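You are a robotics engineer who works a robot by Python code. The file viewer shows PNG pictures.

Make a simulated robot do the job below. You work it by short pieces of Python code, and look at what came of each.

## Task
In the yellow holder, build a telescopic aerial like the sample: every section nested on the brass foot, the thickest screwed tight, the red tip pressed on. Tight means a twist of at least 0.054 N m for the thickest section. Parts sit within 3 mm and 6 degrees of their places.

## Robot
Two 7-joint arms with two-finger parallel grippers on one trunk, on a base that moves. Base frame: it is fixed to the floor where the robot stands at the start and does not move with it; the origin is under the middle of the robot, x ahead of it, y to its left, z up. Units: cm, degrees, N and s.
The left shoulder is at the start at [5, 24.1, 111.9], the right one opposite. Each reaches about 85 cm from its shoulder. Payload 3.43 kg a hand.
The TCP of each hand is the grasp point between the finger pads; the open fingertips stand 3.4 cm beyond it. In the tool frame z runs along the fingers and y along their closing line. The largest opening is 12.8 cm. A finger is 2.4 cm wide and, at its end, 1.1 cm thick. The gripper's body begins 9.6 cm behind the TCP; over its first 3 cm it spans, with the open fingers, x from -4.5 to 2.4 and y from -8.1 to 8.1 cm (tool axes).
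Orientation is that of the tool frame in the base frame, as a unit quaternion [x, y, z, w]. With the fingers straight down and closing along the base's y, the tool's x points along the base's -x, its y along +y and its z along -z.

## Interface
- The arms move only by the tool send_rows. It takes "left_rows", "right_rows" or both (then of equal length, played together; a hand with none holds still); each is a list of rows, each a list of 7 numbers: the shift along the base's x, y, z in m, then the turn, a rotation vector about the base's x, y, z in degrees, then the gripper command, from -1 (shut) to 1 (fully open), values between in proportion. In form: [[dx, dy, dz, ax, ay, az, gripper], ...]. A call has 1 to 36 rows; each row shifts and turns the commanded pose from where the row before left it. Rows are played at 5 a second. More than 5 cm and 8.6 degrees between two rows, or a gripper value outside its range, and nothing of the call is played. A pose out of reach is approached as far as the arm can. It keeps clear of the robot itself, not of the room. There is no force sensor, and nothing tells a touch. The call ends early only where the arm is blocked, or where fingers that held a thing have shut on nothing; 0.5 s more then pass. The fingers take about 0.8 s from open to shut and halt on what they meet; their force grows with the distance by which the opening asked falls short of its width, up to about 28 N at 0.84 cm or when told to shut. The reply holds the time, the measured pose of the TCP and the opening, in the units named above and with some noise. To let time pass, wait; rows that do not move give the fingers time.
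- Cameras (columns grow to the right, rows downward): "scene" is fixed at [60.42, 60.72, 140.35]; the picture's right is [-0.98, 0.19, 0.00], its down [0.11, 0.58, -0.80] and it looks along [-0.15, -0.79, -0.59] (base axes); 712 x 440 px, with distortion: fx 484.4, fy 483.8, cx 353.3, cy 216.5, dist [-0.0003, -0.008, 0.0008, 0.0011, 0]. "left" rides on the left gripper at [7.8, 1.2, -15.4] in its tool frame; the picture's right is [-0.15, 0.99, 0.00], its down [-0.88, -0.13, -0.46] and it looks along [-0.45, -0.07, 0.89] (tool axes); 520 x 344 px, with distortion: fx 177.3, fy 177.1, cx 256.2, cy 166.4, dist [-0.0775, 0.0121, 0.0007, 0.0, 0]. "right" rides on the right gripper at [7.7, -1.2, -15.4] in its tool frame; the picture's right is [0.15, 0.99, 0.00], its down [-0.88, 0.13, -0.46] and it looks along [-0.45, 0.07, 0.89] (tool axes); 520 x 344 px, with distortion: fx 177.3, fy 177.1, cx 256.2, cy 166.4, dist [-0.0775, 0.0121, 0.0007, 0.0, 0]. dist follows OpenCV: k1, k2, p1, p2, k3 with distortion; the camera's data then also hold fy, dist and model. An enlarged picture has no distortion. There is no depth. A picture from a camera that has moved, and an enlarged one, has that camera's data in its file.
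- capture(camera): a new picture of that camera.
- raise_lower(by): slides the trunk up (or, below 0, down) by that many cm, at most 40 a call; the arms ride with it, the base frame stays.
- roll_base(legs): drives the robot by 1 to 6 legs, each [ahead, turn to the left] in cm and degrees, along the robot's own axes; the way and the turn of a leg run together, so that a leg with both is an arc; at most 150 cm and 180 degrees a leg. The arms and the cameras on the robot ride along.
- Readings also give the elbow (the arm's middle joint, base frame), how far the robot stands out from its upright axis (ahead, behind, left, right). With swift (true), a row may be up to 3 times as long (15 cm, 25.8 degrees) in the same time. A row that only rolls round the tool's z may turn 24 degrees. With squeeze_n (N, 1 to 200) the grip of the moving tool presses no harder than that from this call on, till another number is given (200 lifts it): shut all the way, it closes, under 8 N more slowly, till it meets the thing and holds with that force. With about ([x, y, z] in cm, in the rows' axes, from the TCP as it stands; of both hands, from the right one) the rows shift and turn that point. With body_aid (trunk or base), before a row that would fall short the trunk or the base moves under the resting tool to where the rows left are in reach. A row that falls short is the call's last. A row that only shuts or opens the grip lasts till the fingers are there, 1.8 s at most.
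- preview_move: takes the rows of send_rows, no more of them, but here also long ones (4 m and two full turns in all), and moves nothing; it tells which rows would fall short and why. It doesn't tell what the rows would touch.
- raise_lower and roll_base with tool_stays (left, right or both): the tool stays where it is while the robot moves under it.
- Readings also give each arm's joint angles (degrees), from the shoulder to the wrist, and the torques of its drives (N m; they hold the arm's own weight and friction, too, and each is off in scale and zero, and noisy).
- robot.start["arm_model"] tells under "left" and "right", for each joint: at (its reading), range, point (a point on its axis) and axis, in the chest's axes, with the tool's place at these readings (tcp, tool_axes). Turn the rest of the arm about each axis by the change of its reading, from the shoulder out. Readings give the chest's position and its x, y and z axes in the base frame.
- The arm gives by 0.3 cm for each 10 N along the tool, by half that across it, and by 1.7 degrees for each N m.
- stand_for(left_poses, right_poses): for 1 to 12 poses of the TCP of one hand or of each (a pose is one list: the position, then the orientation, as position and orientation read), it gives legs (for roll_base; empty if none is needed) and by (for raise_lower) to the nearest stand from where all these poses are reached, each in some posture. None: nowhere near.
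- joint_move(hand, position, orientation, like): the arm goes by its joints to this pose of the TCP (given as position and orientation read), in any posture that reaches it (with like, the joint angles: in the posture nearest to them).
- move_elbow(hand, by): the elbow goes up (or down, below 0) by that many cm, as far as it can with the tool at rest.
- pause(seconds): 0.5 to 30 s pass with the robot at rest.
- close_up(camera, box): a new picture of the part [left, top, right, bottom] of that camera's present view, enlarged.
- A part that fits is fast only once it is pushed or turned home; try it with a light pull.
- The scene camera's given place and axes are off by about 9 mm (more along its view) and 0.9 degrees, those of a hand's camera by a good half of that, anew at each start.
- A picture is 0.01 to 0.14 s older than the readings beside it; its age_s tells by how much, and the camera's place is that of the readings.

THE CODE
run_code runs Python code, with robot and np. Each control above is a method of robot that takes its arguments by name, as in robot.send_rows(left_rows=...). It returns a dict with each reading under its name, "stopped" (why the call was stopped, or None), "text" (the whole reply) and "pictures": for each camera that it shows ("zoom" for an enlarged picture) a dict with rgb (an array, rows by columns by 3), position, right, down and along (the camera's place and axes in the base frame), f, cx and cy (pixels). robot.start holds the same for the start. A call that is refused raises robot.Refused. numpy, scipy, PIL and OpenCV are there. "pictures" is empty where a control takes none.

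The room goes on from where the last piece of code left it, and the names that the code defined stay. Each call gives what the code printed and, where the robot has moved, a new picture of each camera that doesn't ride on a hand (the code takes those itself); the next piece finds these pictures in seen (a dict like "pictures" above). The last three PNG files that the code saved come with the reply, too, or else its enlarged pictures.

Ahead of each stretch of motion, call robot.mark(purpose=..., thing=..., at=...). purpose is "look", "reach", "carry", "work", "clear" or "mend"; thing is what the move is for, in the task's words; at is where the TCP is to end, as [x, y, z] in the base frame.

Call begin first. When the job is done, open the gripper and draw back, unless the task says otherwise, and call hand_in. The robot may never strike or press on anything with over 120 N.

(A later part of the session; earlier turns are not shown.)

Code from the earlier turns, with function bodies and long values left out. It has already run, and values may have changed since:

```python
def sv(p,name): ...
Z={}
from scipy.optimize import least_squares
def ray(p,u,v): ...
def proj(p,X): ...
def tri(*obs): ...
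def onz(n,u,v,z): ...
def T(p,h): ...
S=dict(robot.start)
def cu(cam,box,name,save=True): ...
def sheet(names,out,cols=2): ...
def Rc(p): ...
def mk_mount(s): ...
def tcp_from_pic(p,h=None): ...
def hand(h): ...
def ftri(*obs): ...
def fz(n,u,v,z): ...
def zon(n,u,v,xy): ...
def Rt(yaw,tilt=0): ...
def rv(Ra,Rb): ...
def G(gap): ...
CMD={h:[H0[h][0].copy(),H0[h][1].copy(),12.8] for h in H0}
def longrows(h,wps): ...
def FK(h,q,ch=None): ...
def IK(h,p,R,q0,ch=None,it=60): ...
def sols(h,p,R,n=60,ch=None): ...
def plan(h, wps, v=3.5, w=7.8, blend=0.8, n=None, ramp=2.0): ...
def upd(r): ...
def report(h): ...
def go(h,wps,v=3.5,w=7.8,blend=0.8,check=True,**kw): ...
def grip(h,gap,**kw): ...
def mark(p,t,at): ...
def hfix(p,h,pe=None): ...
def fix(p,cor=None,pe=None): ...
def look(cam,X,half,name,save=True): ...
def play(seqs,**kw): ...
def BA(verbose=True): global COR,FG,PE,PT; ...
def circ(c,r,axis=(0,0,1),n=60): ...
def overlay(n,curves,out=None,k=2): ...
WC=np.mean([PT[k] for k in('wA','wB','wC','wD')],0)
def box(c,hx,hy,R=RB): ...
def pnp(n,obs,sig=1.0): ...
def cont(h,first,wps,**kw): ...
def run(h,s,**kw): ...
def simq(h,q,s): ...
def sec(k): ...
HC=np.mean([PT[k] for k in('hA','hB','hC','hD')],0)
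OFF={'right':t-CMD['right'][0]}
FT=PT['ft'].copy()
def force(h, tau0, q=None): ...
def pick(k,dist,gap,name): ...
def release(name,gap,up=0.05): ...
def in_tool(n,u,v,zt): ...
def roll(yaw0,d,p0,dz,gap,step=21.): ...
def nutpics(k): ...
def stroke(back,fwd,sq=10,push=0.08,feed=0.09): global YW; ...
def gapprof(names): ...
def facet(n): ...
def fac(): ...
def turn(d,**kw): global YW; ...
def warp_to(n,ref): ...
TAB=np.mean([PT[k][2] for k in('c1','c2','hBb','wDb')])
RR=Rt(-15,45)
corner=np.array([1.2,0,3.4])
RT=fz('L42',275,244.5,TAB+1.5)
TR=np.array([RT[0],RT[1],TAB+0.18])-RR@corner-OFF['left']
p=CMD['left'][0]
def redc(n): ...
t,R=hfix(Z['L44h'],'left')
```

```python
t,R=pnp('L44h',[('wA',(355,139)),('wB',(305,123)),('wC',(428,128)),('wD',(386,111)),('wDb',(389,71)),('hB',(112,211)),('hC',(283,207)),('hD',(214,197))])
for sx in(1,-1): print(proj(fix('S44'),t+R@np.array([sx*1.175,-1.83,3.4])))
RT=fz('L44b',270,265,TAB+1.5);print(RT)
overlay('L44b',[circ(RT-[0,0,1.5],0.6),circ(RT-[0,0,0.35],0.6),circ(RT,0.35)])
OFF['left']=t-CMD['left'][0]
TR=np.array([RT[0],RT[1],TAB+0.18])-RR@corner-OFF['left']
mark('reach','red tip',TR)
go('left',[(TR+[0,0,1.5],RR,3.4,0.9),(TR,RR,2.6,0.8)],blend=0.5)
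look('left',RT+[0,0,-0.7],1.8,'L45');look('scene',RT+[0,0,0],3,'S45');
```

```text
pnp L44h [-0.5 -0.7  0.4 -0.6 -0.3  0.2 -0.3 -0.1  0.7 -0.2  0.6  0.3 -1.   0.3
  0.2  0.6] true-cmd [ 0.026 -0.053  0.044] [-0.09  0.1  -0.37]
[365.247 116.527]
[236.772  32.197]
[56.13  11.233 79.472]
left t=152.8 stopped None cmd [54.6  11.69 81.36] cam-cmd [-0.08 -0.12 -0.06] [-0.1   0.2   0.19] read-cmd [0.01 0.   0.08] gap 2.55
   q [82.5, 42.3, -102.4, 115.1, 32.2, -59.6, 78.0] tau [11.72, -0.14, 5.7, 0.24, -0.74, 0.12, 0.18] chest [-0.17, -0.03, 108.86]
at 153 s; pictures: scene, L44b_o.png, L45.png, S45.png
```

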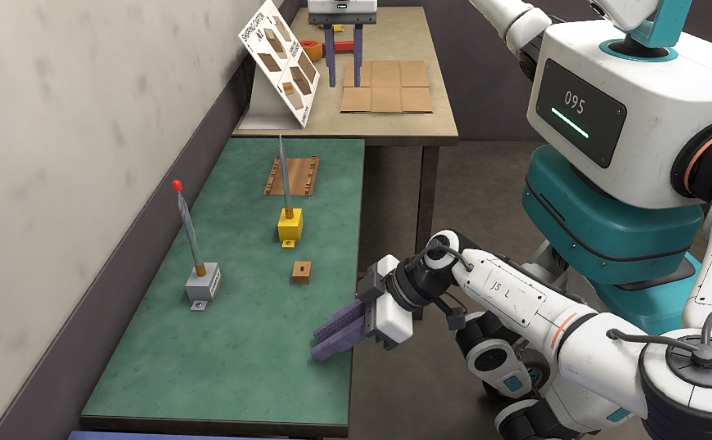

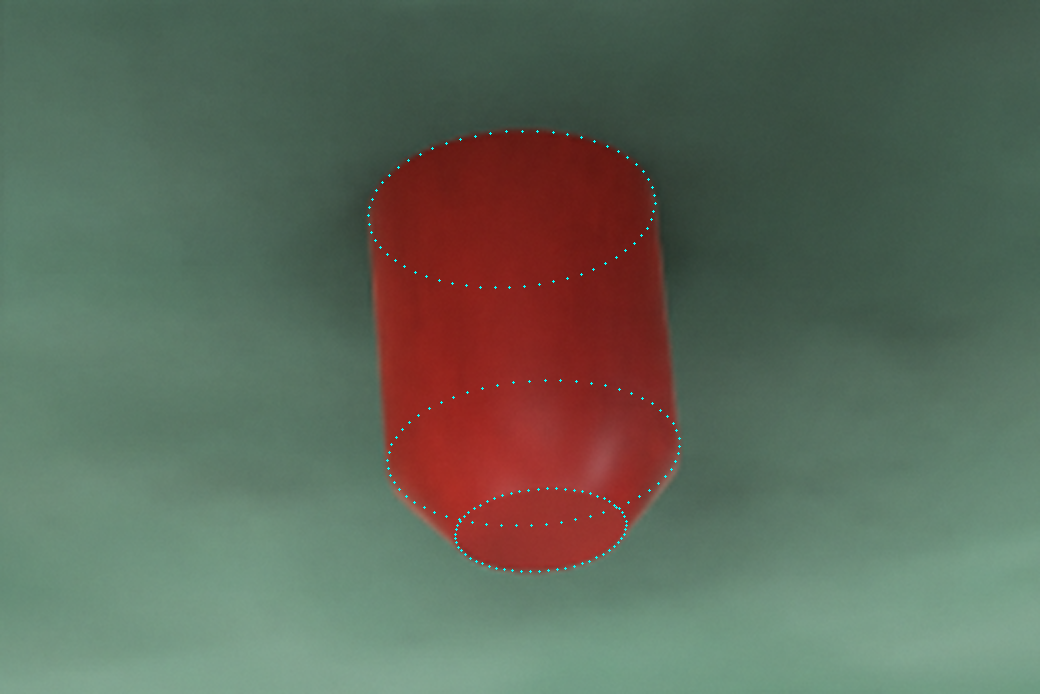

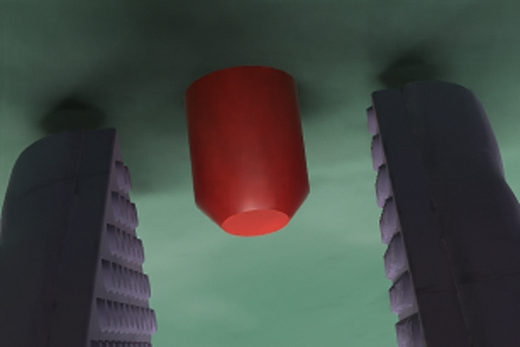

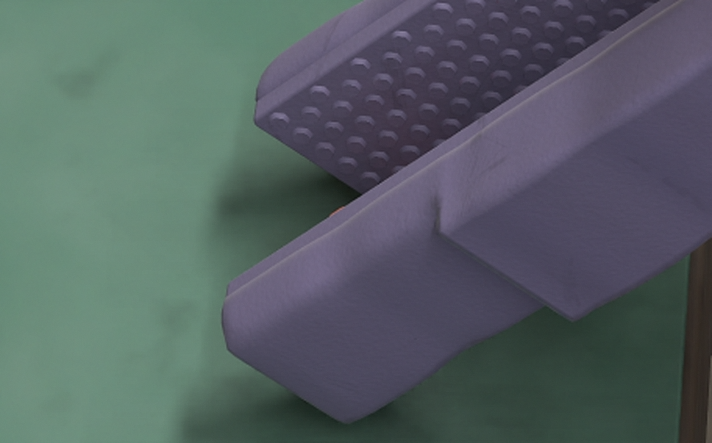

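```python
mark('reach','red tip',TR)
grip('left',0,squeeze_n=26)
look('left',RT+[0,0,-0.7],1.8,'L46');look('scene',FT+[0,0,15.6],2.0,'S46t');look('left',FT+[0,0,16],1.5,'L46t');
```

```text
left t=153.5 stopped None cmd [54.6  11.69 81.36] cam-cmd [ 0.   -0.07  0.11] [-0.16  0.16  0.2 ] read-cmd [-0.   -0.01  0.02] gap 1.11
   q [82.6, 42.3, -102.3, 115.1, 32.3, -59.6, 77.9] tau [13.15, 0.47, 5.52, 0.45, -0.57, 0.16, 0.19] chest [-0.17, -0.03, 108.86]
at 154 s; pictures: scene, L46.png, S46t.png, L46t.png
```

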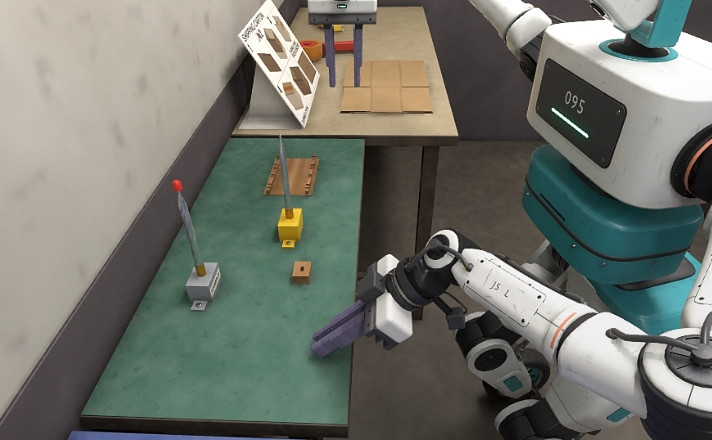

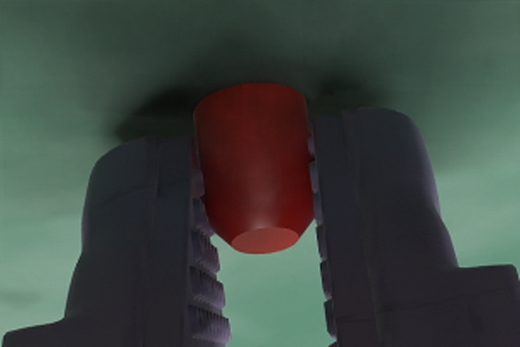

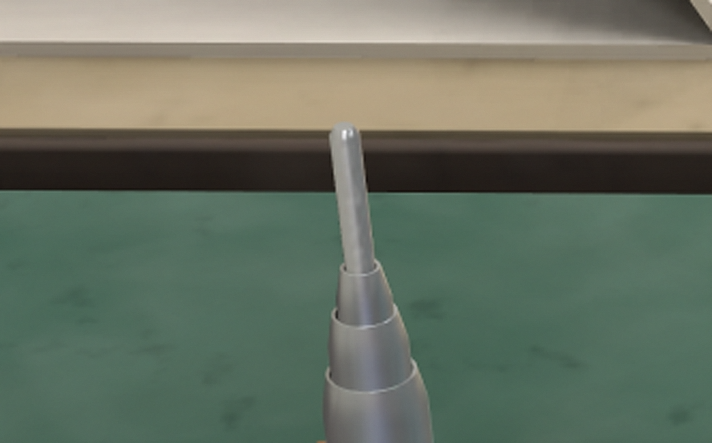

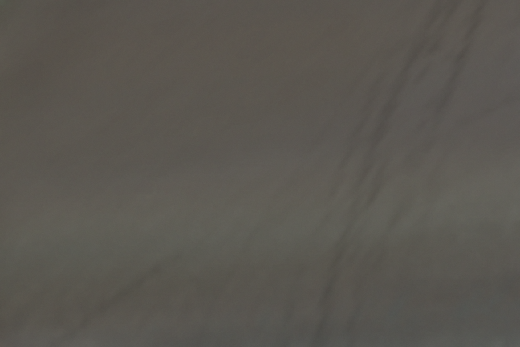

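```python
TOP1=fz('S46t',344.5,130,100.56);print(TOP1)
RQ=Rt(-40,45)
ER=RR.T@(RT-[0,0,1.5]-(TR+OFF['left']));print(ER)   # tip's mouth in the tool frame
PQ=TOP1+[0,0,0.9]-RQ@ER-[-0.08,-0.03,0.05]
mark('carry','red tip',PQ-[0,0,1.7])
go('left',[(TR+[0,-0.5,3.5],RR,0,2.0),(PQ+[-0.5,5,1.6],Rt(-37,45),0),(PQ,RQ,0,2.0)])
look('left',TOP1+[0,0,0.5],1.9,'L47');look('scene',TOP1+[0,0,0.2],2.0,'S47');look('left',HC+[0,0,0],4,'L47h');
```

```text
[ 57.961 -19.565 100.56 ]
[1.327 0.    3.527]
left t=157.2 stopped None cmd [ 56.85 -18.54 104.84] cam-cmd [-0.1   0.04  0.05] [ 0.   -0.06  0.01] read-cmd [-0.17 -0.03 -0.02] gap 1.11
   q [103.7, -3.2, -84.2, 71.1, 73.7, -63.0, 40.7] tau [14.76, 2.02, 5.93, -2.18, -0.42, 0.63, 0.06] chest [-0.17, -0.03, 108.86]
at 157 s; pictures: scene, L47.png, S47.png, L47h.png
```

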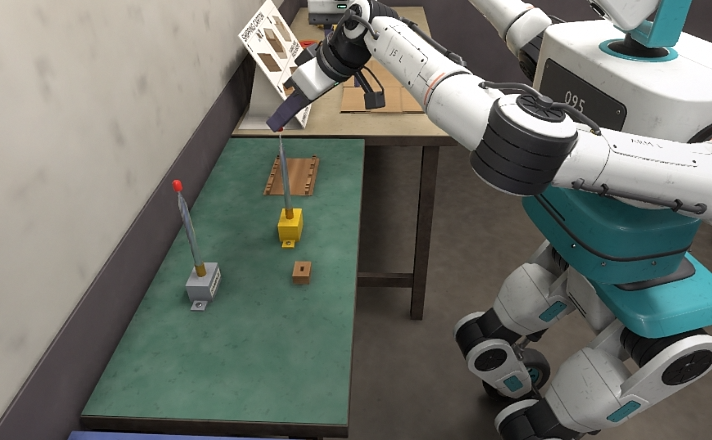

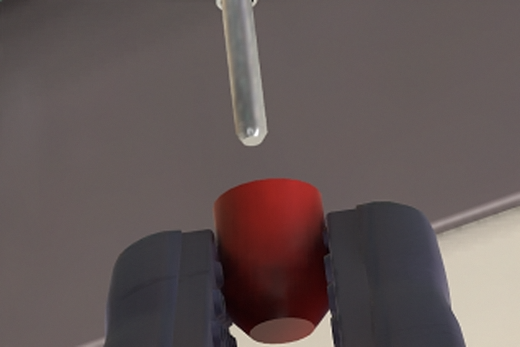

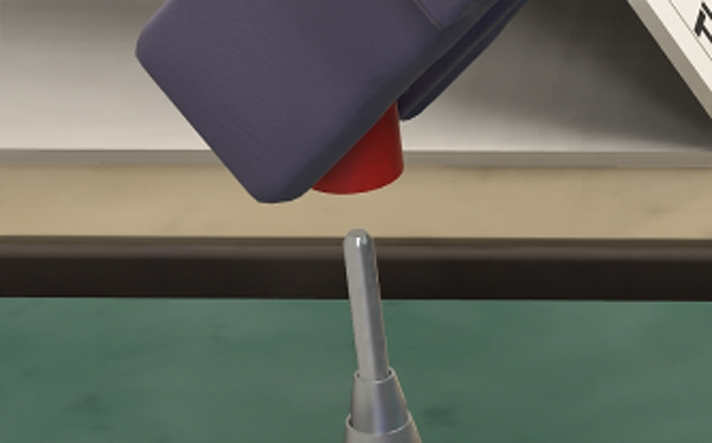

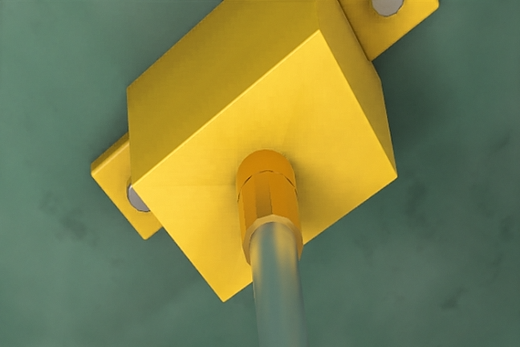

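```python
t,R=pnp('L47h',[('hB',(132,184)),('hD',(319,29)),('hC',(398,177)),('hA',(223,302)),(TOP1,(252,140))])
A,e=ftri(('L47',252,140),('S47',357.5,235.5));print(A,e)
def rimpts(n,xs,top):
    f=np.asarray(Z[n]['rgb']).astype(float);m=f[...,0]-f[...,1];P=[]
    for x in xs:
        c=m[:,x] if top else m[::-1,x];i=np.argmax(c>30);th=(c[max(i-5,0)]+c[i+4])/2;i=np.argmax(c>th);y=i-1+(th-c[i-1])/(c[i]-c[i-1]);P.append((x,y if top else len(c)-1-y))
    return np.array(P)
def sidepts(n,ys,right=True):
    f=np.asarray(Z[n]['rgb']).astype(float);m=f[...,0]-f[...,1];P=[]
    for y in ys:
        c=m[y,::-1] if right else m[y];i=np.argmax(c>28);P.append((len(c)-1-i+0.5 if right else i-0.5,y))
    return np.array(P)
def fitrim(obs,c0,r=0.6):
    def res(c):
        out=[]
        for n,P in obs:
            uv=proj(fix(n),circ(c,r,n=720)).astype(np.float64);ce=uv.mean(0)
            a=np.arctan2(*(uv-ce).T[::-1]);o=np.argsort(a)
            for p in P:
                d=np.linalg.norm(uv-p,axis=1);i=np.argmin(d[:-1]);tg=uv[i+1]-uv[i];tg/=np.linalg.norm(tg);out.append(tg[0]*(p-uv[i])[1]-tg[1]*(p-uv[i])[0])
        return np.array(out)
    s=least_squares(res,c0,diff_step=1e-5,loss='soft_l1');return s.x,np.abs(s.fun).max(),np.sqrt(np.diag(np.linalg.inv(s.jac.T@s.jac)))
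obs=[('L47',rimpts('L47',range(217,321,3),True)),('S47',rimpts('S47',range(320,403,3),False))]
B,e,sd=fitrim(obs,A+[0,0,0.9]);print(B,e,sd,B-A,R.T@(B-t))
cs=[circ(B,0.6),circ(B+[0,0,1.2],0.6),circ(B+[0,0,1.5],0.35,n=30),circ(A,0.1,n=10)]
overlay('L47',cs);overlay('S47',cs)
```

```text
pnp L47h [ 15.8 -44.8 -17.1 -36.9 -25.  -38.3   2.4 -35.8  17.5 111.1] true-cmd [ 7.873 -6.896  5.39 ] [17.23 19.79  0.35]
[ 61.579 -24.649 101.332] [4.725 4.725]
[ 65.685 -26.789 102.761] 775.6242570136026 [ 6.213  5.913 11.539] [ 4.107 -2.14   1.429] [ 0.878 -0.498  7.588]
at 157 s; pictures: L47_o.png, S47_o.png
```

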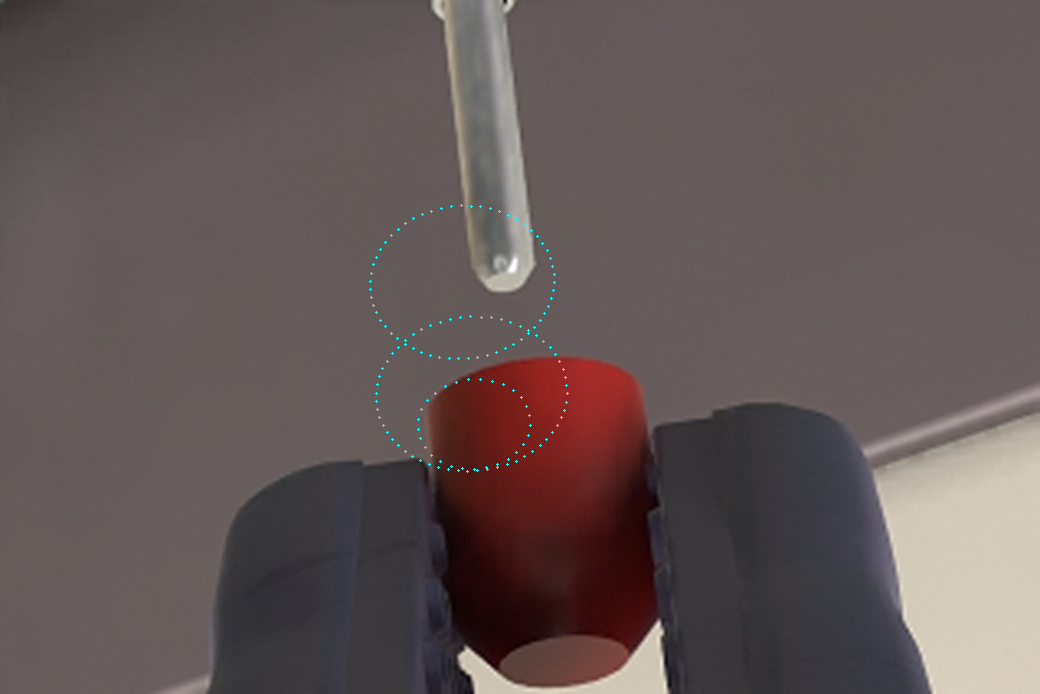

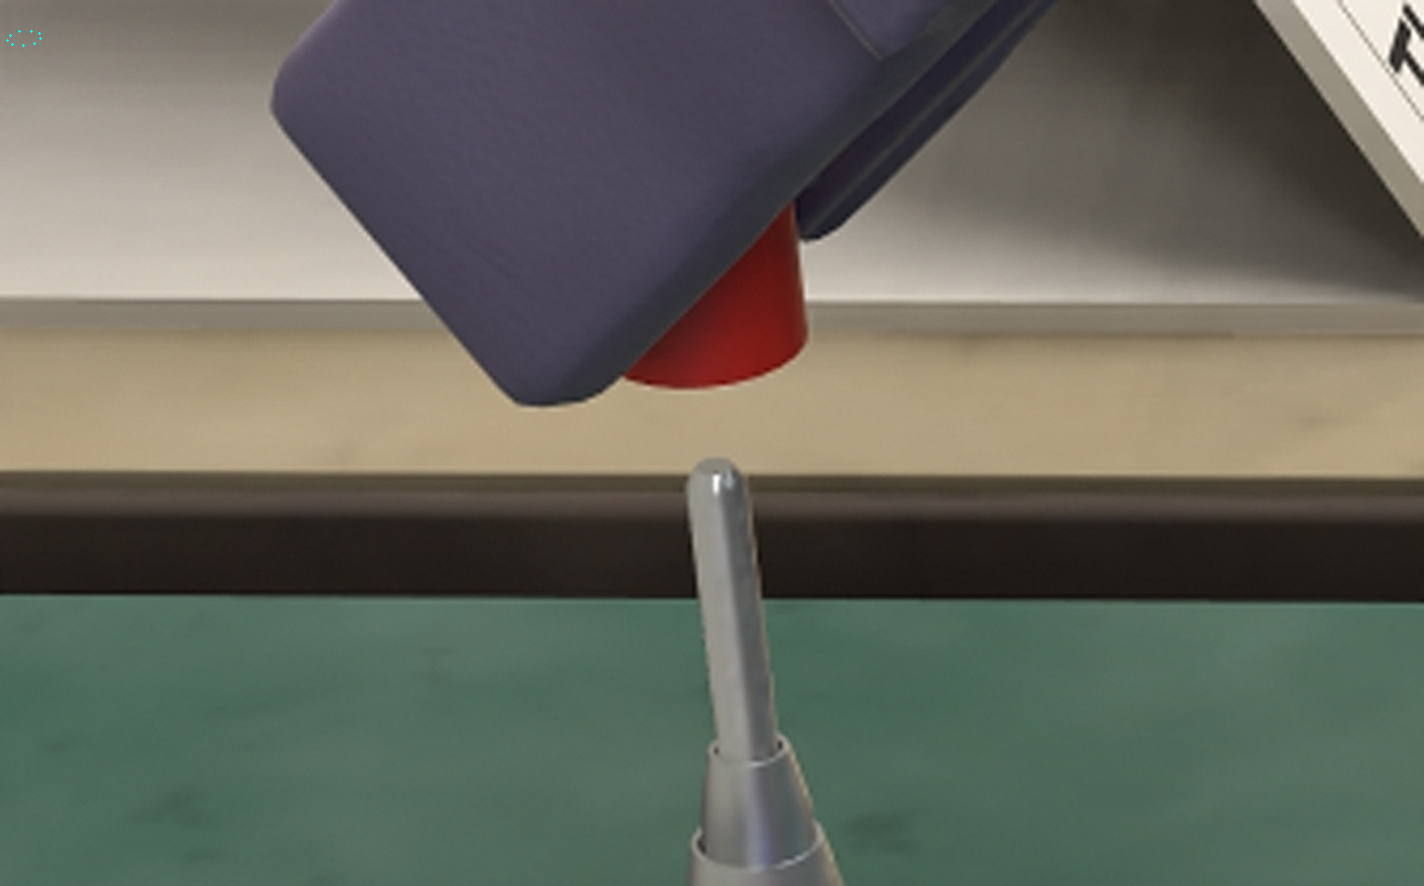

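```python
def conv(a,b,u,v):
    p,q=Z[a],Z[b];return ((u-p['cx'])/p['f']*q['f']+q['cx'],(v-p['cy'])/p['f']*q['f']+q['cy'])
t,R=pnp('L47h',[('hB',(132,184)),('hD',(319,29)),('hC',(398,177)),('hA',(223,302)),(TOP1,conv('L47','L47h',251.5,141.5))])
A,e=ftri(('L47',251.5,141.5),('S47',357,233.5));print(A,e)
B,e,sd=fitrim(obs,A+[0,0,0.9]);print(B,e,sd,B-A,R.T@(B-t))
cs=[circ(B,0.6),circ(B+[0,0,1.2],0.6),circ(B+[0,0,1.5],0.35,n=30),circ(A,0.1,n=10)]
overlay('L47',cs);overlay('S47',cs)
```

```text
pnp L47h [-0.4  1.  -0.4 -0.3 -1.  -0.1  0.1 -0.2  1.4 -0.5] true-cmd [-0.056  0.051 -0.044] [-0.25  0.11  0.06]
[ 57.969 -19.618 100.563] [0.016 0.016]
[ 57.833 -19.373 101.471] 9.419066684236558 [0.011 0.014 0.008] [-0.136  0.245  0.907] [1.39  0.001 3.318]
at 157 s; pictures: L47_o.png, S47_o.png
```

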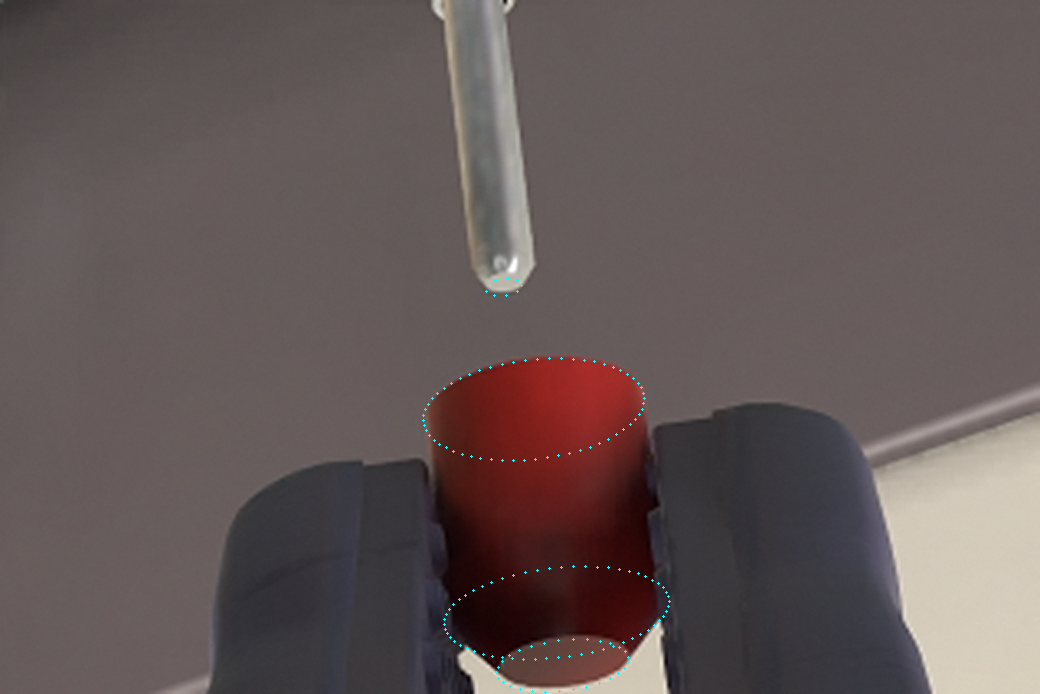

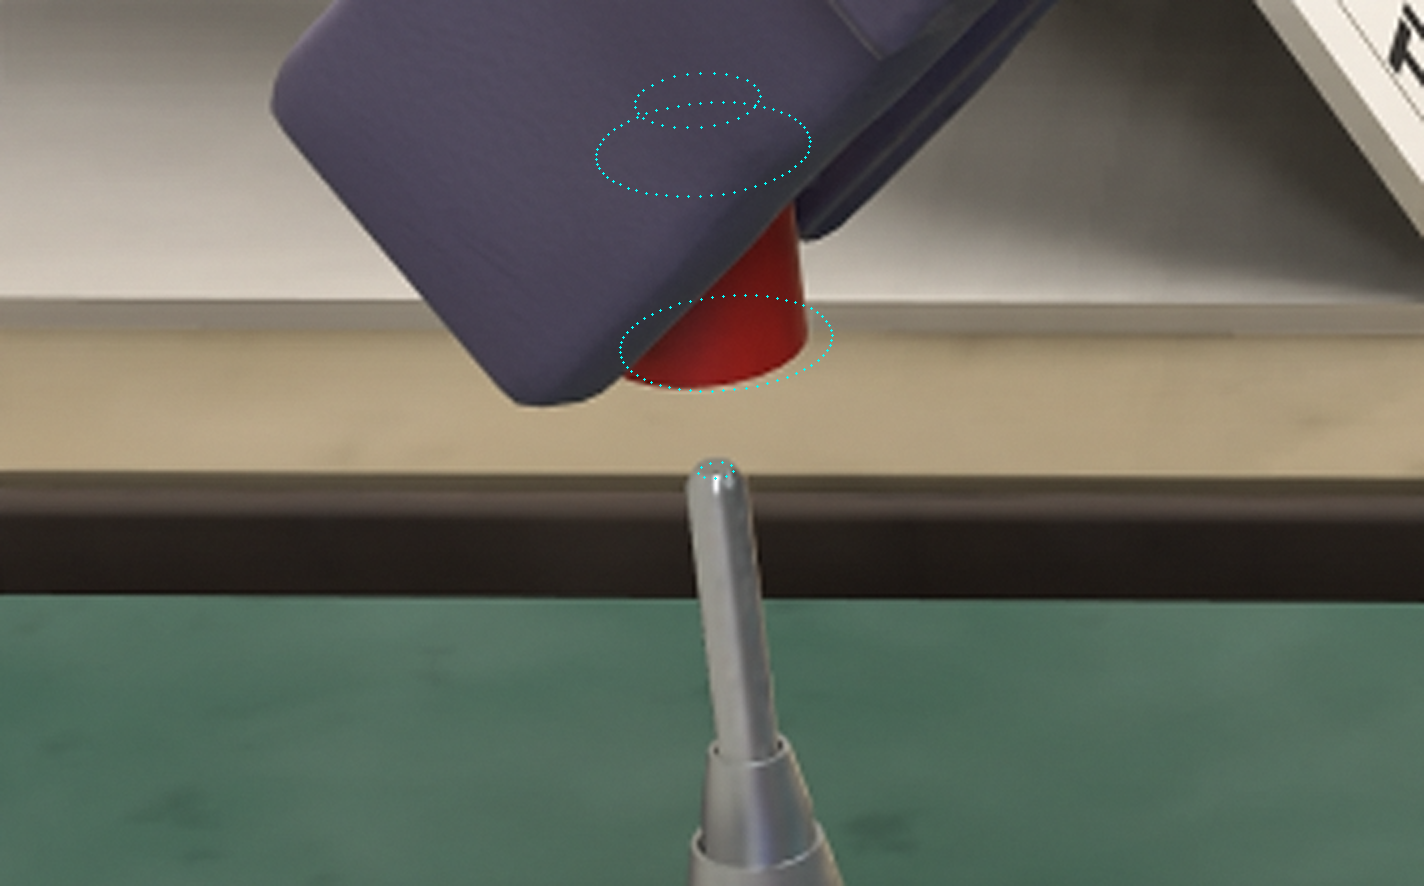

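```python
B,e=ftri(('L47',268,203.5),('S47',350.5,170));print(B,e,B-A,R.T@(B-t))
obs2=obs+[('S47',np.repeat(sidepts('S47',[166,168,170]),5,0))]
B2,e,sd=fitrim(obs2,B);print(B2,e,sd,B2-A,R.T@(B2-t))
cs=[circ(B,0.6),circ(B+[0,0,1.2],0.6),circ(B+[0,0,1.5],0.35,n=30),circ(A,0.1,n=10)]
overlay('L47',cs);overlay('S47',cs)
```

```text
[ 57.958 -19.471 101.415] [0.034 0.034] [-0.011  0.147  0.851] [1.318 0.007 3.47 ]
[ 57.962 -19.52  101.384] 4.113263860915233 [0.003 0.017 0.005] [-0.007  0.098  0.82 ] [ 1.316 -0.028  3.517]
at 157 s; pictures: L47_o.png, S47_o.png
```

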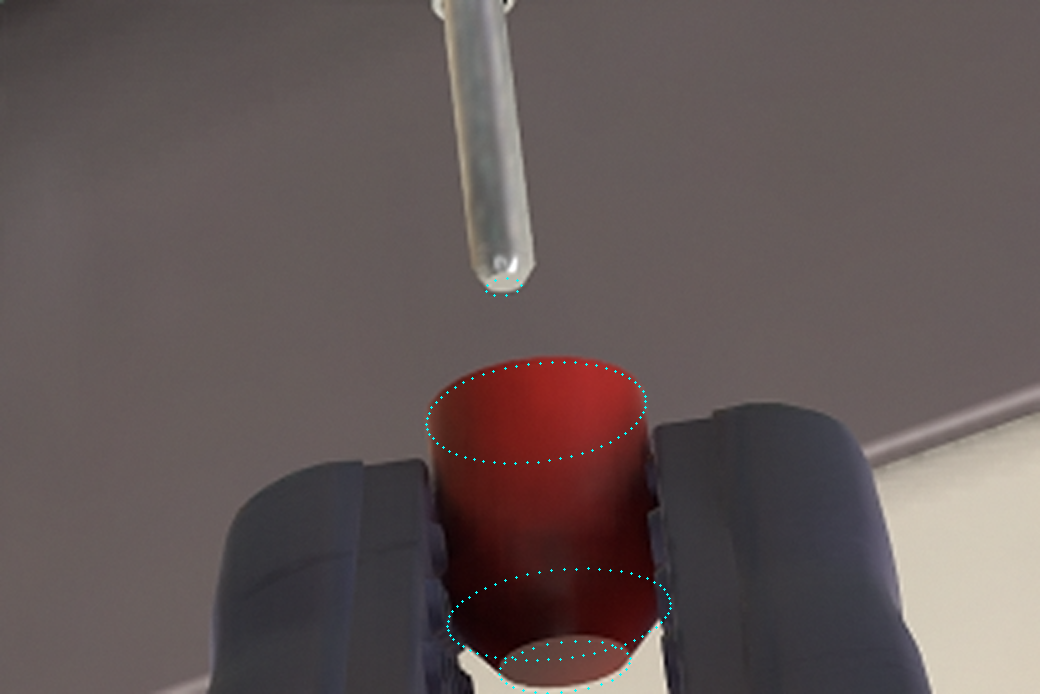

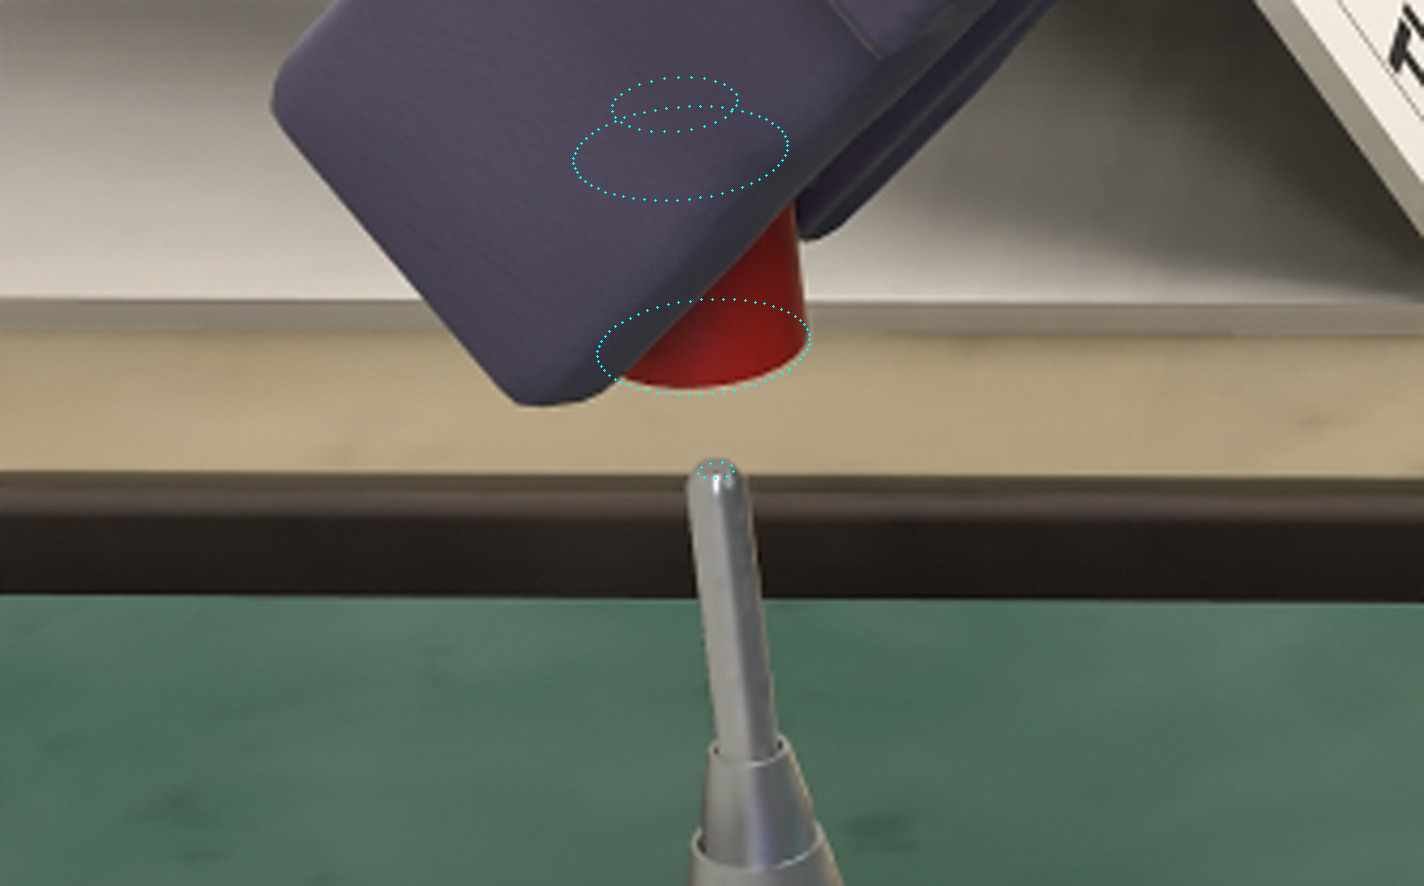

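```python
PM=CMD['left'][0]-np.array([-0.005,0.135,0.84])
mark('carry','red tip',PM-[0,0,0.8])
go('left',[(PM+[0,0,0.4],RQ,0,0.2)],blend=0.3)
look('left',TOP1+[0,0,0.3],1.5,'L48');look('scene',TOP1+[0,0,0.2],2.0,'S48');
```

```text
left t=158.3 stopped None cmd [ 56.85 -18.67 104.4 ] cam-cmd [-0.06 -0.16  0.08] [ 0.03 -0.02 -0.05] read-cmd [-0.08  0.01  0.14] gap 1.11
   q [103.3, -3.3, -84.4, 71.2, 73.3, -62.7, 40.9] tau [14.57, 1.41, 5.62, -1.56, -0.48, 0.55, 0.13] chest [-0.17, -0.03, 108.86]
at 158 s; pictures: scene, L48.png, S48.png
```

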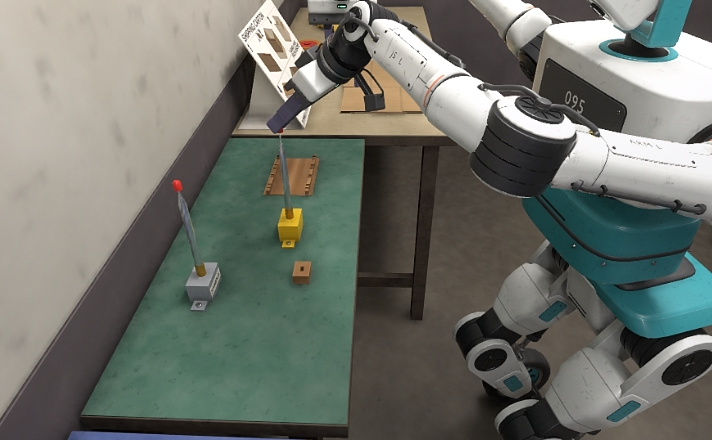

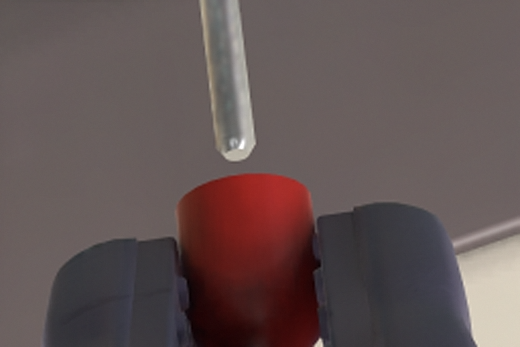

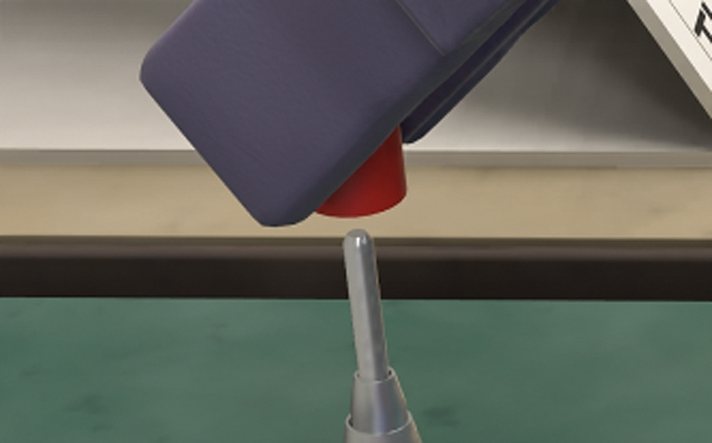

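```python
pnp('L48',[(A,(236,156))])
A2,e=ftri(('L48',236,156),('S48',357,233.5));B2,e2=ftri(('L48',244,205),('S48',354.5,193.5));print(A2,B2-A2,e,e2)
d=B2-A2;assert np.abs(d[:2]).max()<0.1
PM=CMD['left'][0]-d
tauL=np.array([14.65,1.7,5.75,-1.85,-0.45,0.59,0.1])
mark('work','red tip',PM-[0,0,0.9])
go('left',[(PM+[0,0,0.2],RQ,0,0.2),(PM-[0,0,0.6],RQ,0,0.18)],blend=0.3)
print(force('left',tauL))
look('left',TOP1+[0,0,-0.3],1.9,'L49');look('scene',TOP1+[0,0,0.2],2.0,'S49');
```

```text
pnp L48 [ 0.1 -0.1] true-cmd [ 0.017 -0.023  0.017] [ 0.05 -0.02 -0.05]
[ 57.971 -19.623 100.57 ] [-0.026  0.047  0.517] [0.008 0.008] [0.015 0.015]
left t=160.0 stopped None cmd [ 56.88 -18.72 103.29] cam-cmd [-0.17  0.07  0.38] [-0.22 -0.39  0.1 ] read-cmd [-0.21  0.1   0.39] gap 1.11
   q [103.2, -3.0, -86.0, 72.2, 72.8, -61.2, 42.3] tau [12.48, 1.43, 3.88, -1.54, 0.24, -0.08, 0.1] chest [-0.21, -0.01, 108.86]
[ 0.53  -0.77   4.191]
at 160 s; pictures: scene, L49.png, S49.png
```

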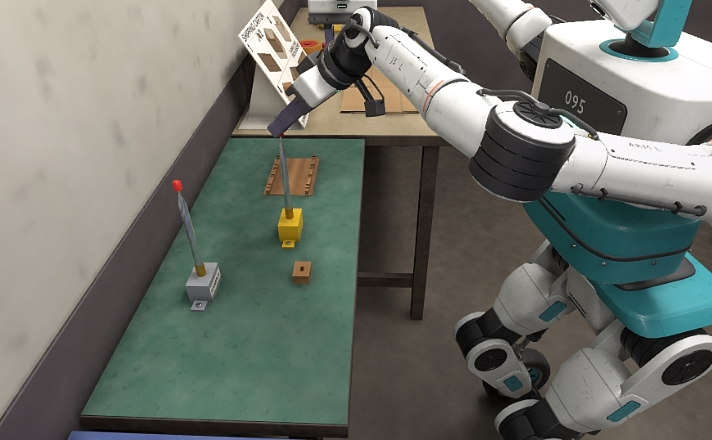

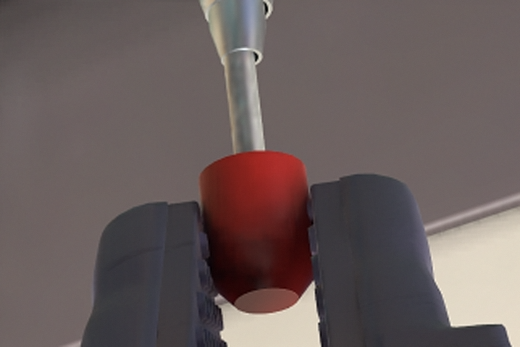

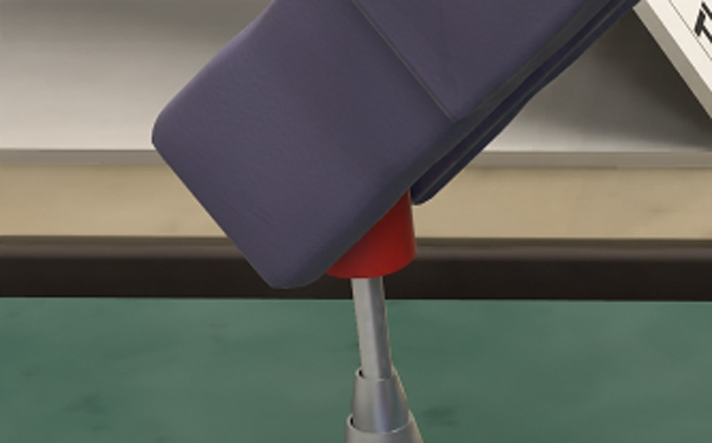

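```python
tg=CMD['left'][0]+[0.04,-0.03,-0.7]
mark('work','red tip',tg)
go('left',[(tg,RQ,0,0.16)],blend=0.3)
print(force('left',tauL))
look('left',TOP1+[0,0,-0.6],1.9,'L50');look('scene',TOP1+[0,0,0.2],2.0,'S50');
```

```text
left t=161.5 stopped None cmd [ 56.92 -18.75 102.59] cam-cmd [-0.16 -0.06  0.63] [-0.3  -0.5  -0.02] read-cmd [-0.    0.06  0.56] gap 1.11
   q [102.6, -3.0, -86.3, 72.3, 72.1, -60.6, 42.6] tau [10.51, 0.38, 2.57, -1.42, 0.39, -0.43, 0.15] chest [-0.08, 0.04, 108.94]
[-0.703  1.326  8.133]
at 162 s; pictures: scene, L50.png, S50.png
```

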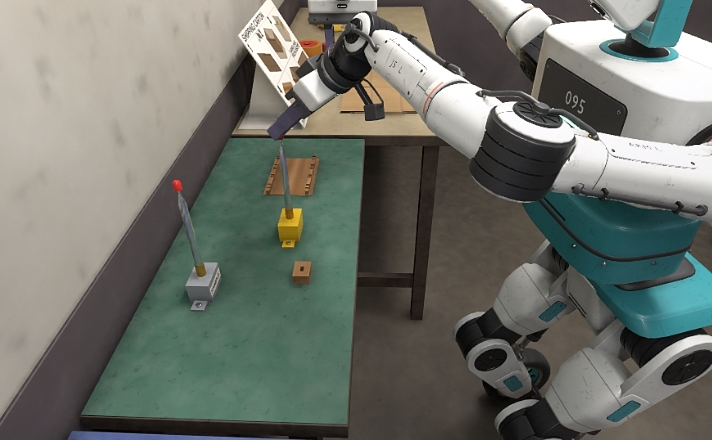

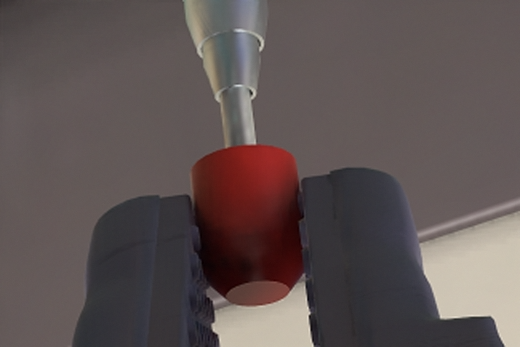

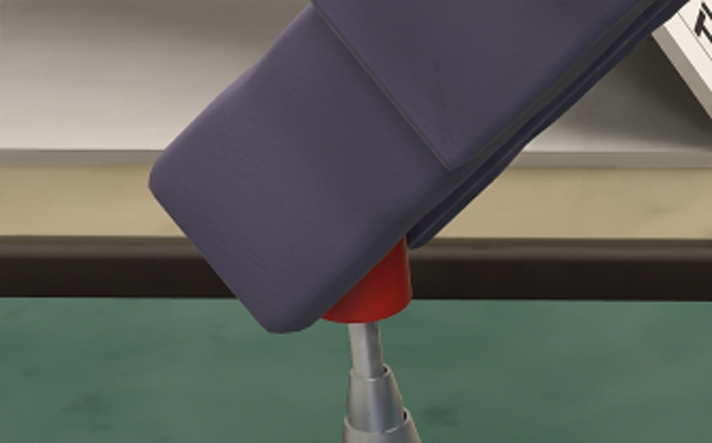

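```python
tg=CMD['left'][0]+[-0.03,0.03,-0.35]
mark('work','red tip',tg)
go('left',[(tg,RQ,0,0.14)],blend=0.3)
print(force('left',tauL))
look('left',TOP1+[0,0,-0.6],1.9,'L51');look('scene',TOP1+[0,0,0.2],2.0,'S51');
```

```text
left t=162.4 stopped None cmd [ 56.89 -18.72 102.24] cam-cmd [-0.12 -0.09  0.8 ] [-0.66 -0.73 -0.14] read-cmd [-0.12 -0.08  0.76] gap 1.11
   q [102.4, -2.7, -86.4, 72.9, 71.6, -60.3, 43.1] tau [8.7, 0.62, 1.25, -1.04, 0.9, -0.98, 0.2] chest [-0.11, 0.05, 108.95]
[ 0.27  -0.191 11.148]
at 162 s; pictures: scene, L51.png, S51.png
```

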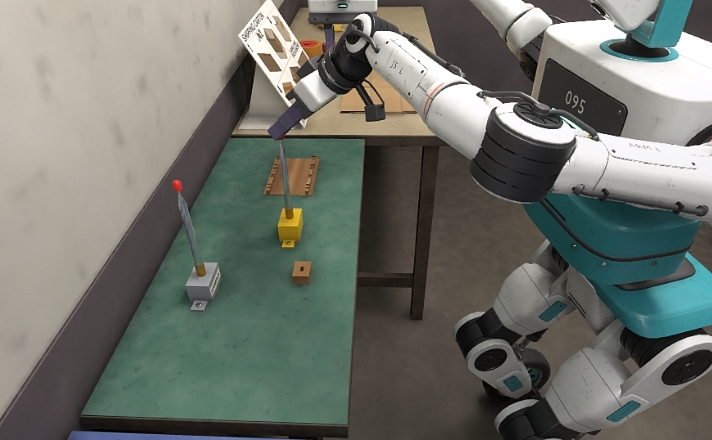

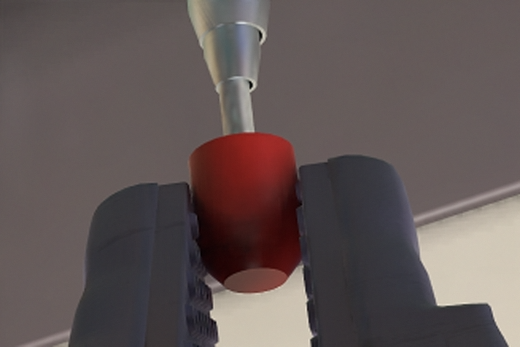

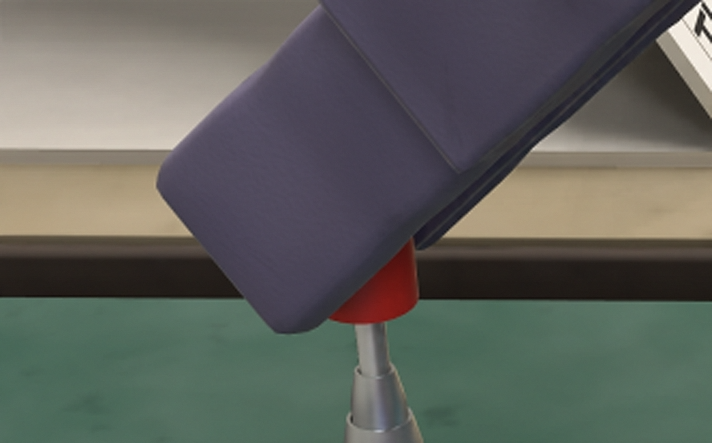

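```python
PN=PM-[0,0,0.85]
tg=PN+[0,0,0.4]
mark('work','red tip',tg)
go('left',[(tg,RQ,0,0.3)],blend=0.3)
print(force('left',tauL))
look('left',TOP1+[0,0,-0.6],1.9,'L52');look('scene',TOP1+[0,0,-0.8],2.4,'S52');look('scene',FT+[0,0,0.6],2.0,'S52b');
```

```text
left t=163.7 stopped None cmd [ 56.88 -18.72 103.44] cam-cmd [-0.11 -0.02 -0.07] [ 0.03 -0.05 -0.09] read-cmd [-0.16 -0.03 -0.02] gap 1.11
   q [102.9, -3.4, -85.7, 71.5, 73.0, -61.6, 41.7] tau [15.4, 1.3, 5.72, -2.03, -0.47, 0.53, 0.16] chest [-0.1, 0.01, 109.05]
[ 0.003  0.317 -0.708]
at 164 s; pictures: scene, L52.png, S52.png, S52b.png
```

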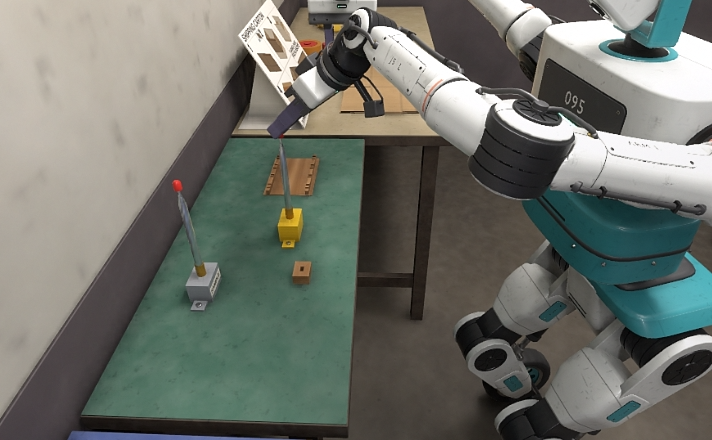

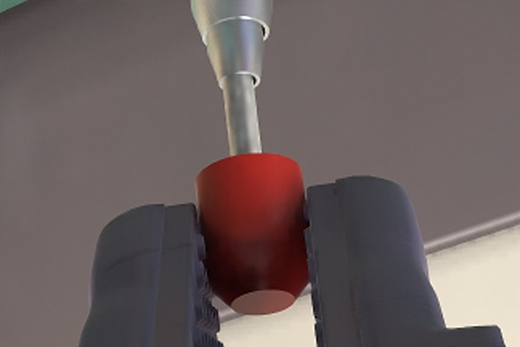

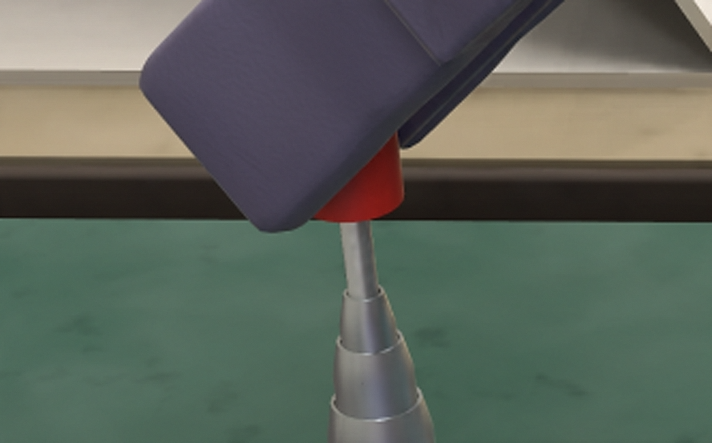

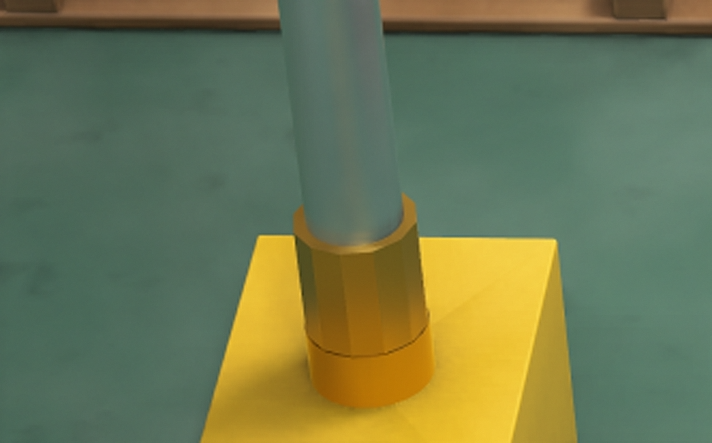

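```python
tg=PN+[0,0,1.3]
mark('work','red tip',tg)
go('left',[(tg,RQ,0,0.3)],blend=0.3)
print(force('left',tauL))
look('left',TOP1+[0,0,-0.3],1.9,'L53');look('scene',TOP1+[0,0,0.2],2.0,'S53');
```

```text
left t=164.8 stopped None cmd [ 56.88 -18.72 104.34] cam-cmd [ 0.05 -0.11  0.08] [ 0.06 -0.   -0.05] read-cmd [-0.01 -0.01  0.09] gap 1.1
   q [103.6, -3.5, -84.9, 70.8, 73.7, -62.3, 40.9] tau [15.65, 0.79, 5.71, -1.86, -0.37, 0.49, 0.16] chest [-0.1, 0.01, 109.06]
[ 0.615  0.547 -0.896]
at 165 s; pictures: scene, L53.png, S53.png
```

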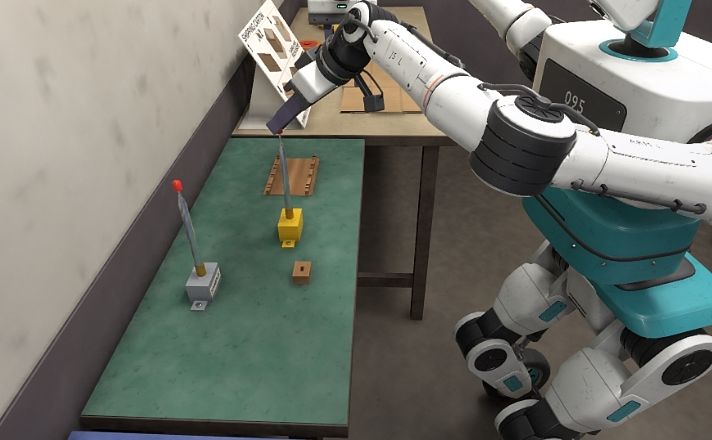

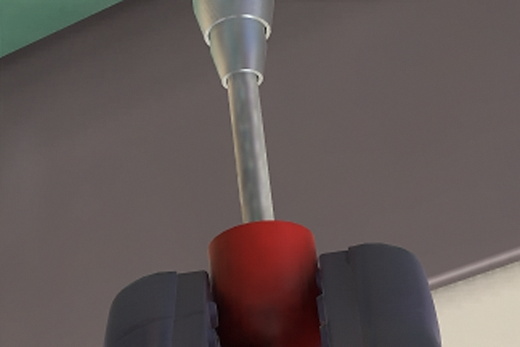

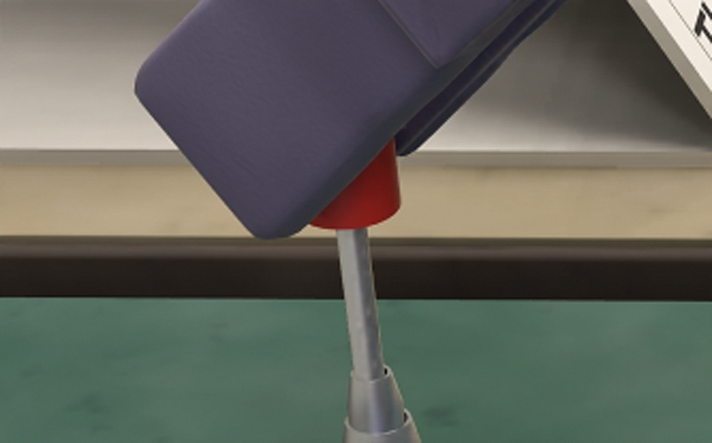

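```python
tg=PN+[-0.03,0.02,-0.3]
mark('work','red tip',tg)
go('left',[(PN+[-0.03,0.02,0.8],RQ,0,0.18),(tg,RQ,0,0.28)],blend=0.3)
print(force('left',tauL))
look('left',TOP1+[0,0,-0.6],1.9,'L54');look('scene',TOP1+[0,0,0.2],2.0,'S54');
```

```text
left t=166.7 stopped None cmd [ 56.85 -18.7  102.74] cam-cmd [-0.17 -0.09  0.45] [-0.27 -0.33 -0.05] read-cmd [-0.2  -0.04  0.25] gap 1.1
   q [102.2, -3.0, -85.8, 72.5, 71.7, -61.2, 42.5] tau [12.47, 0.94, 3.72, -1.33, 0.14, -0.1, 0.14] chest [-0.14, 0.02, 109.07]
[ 0.732 -0.2    4.448]
at 167 s; pictures: scene, L54.png, S54.png
```

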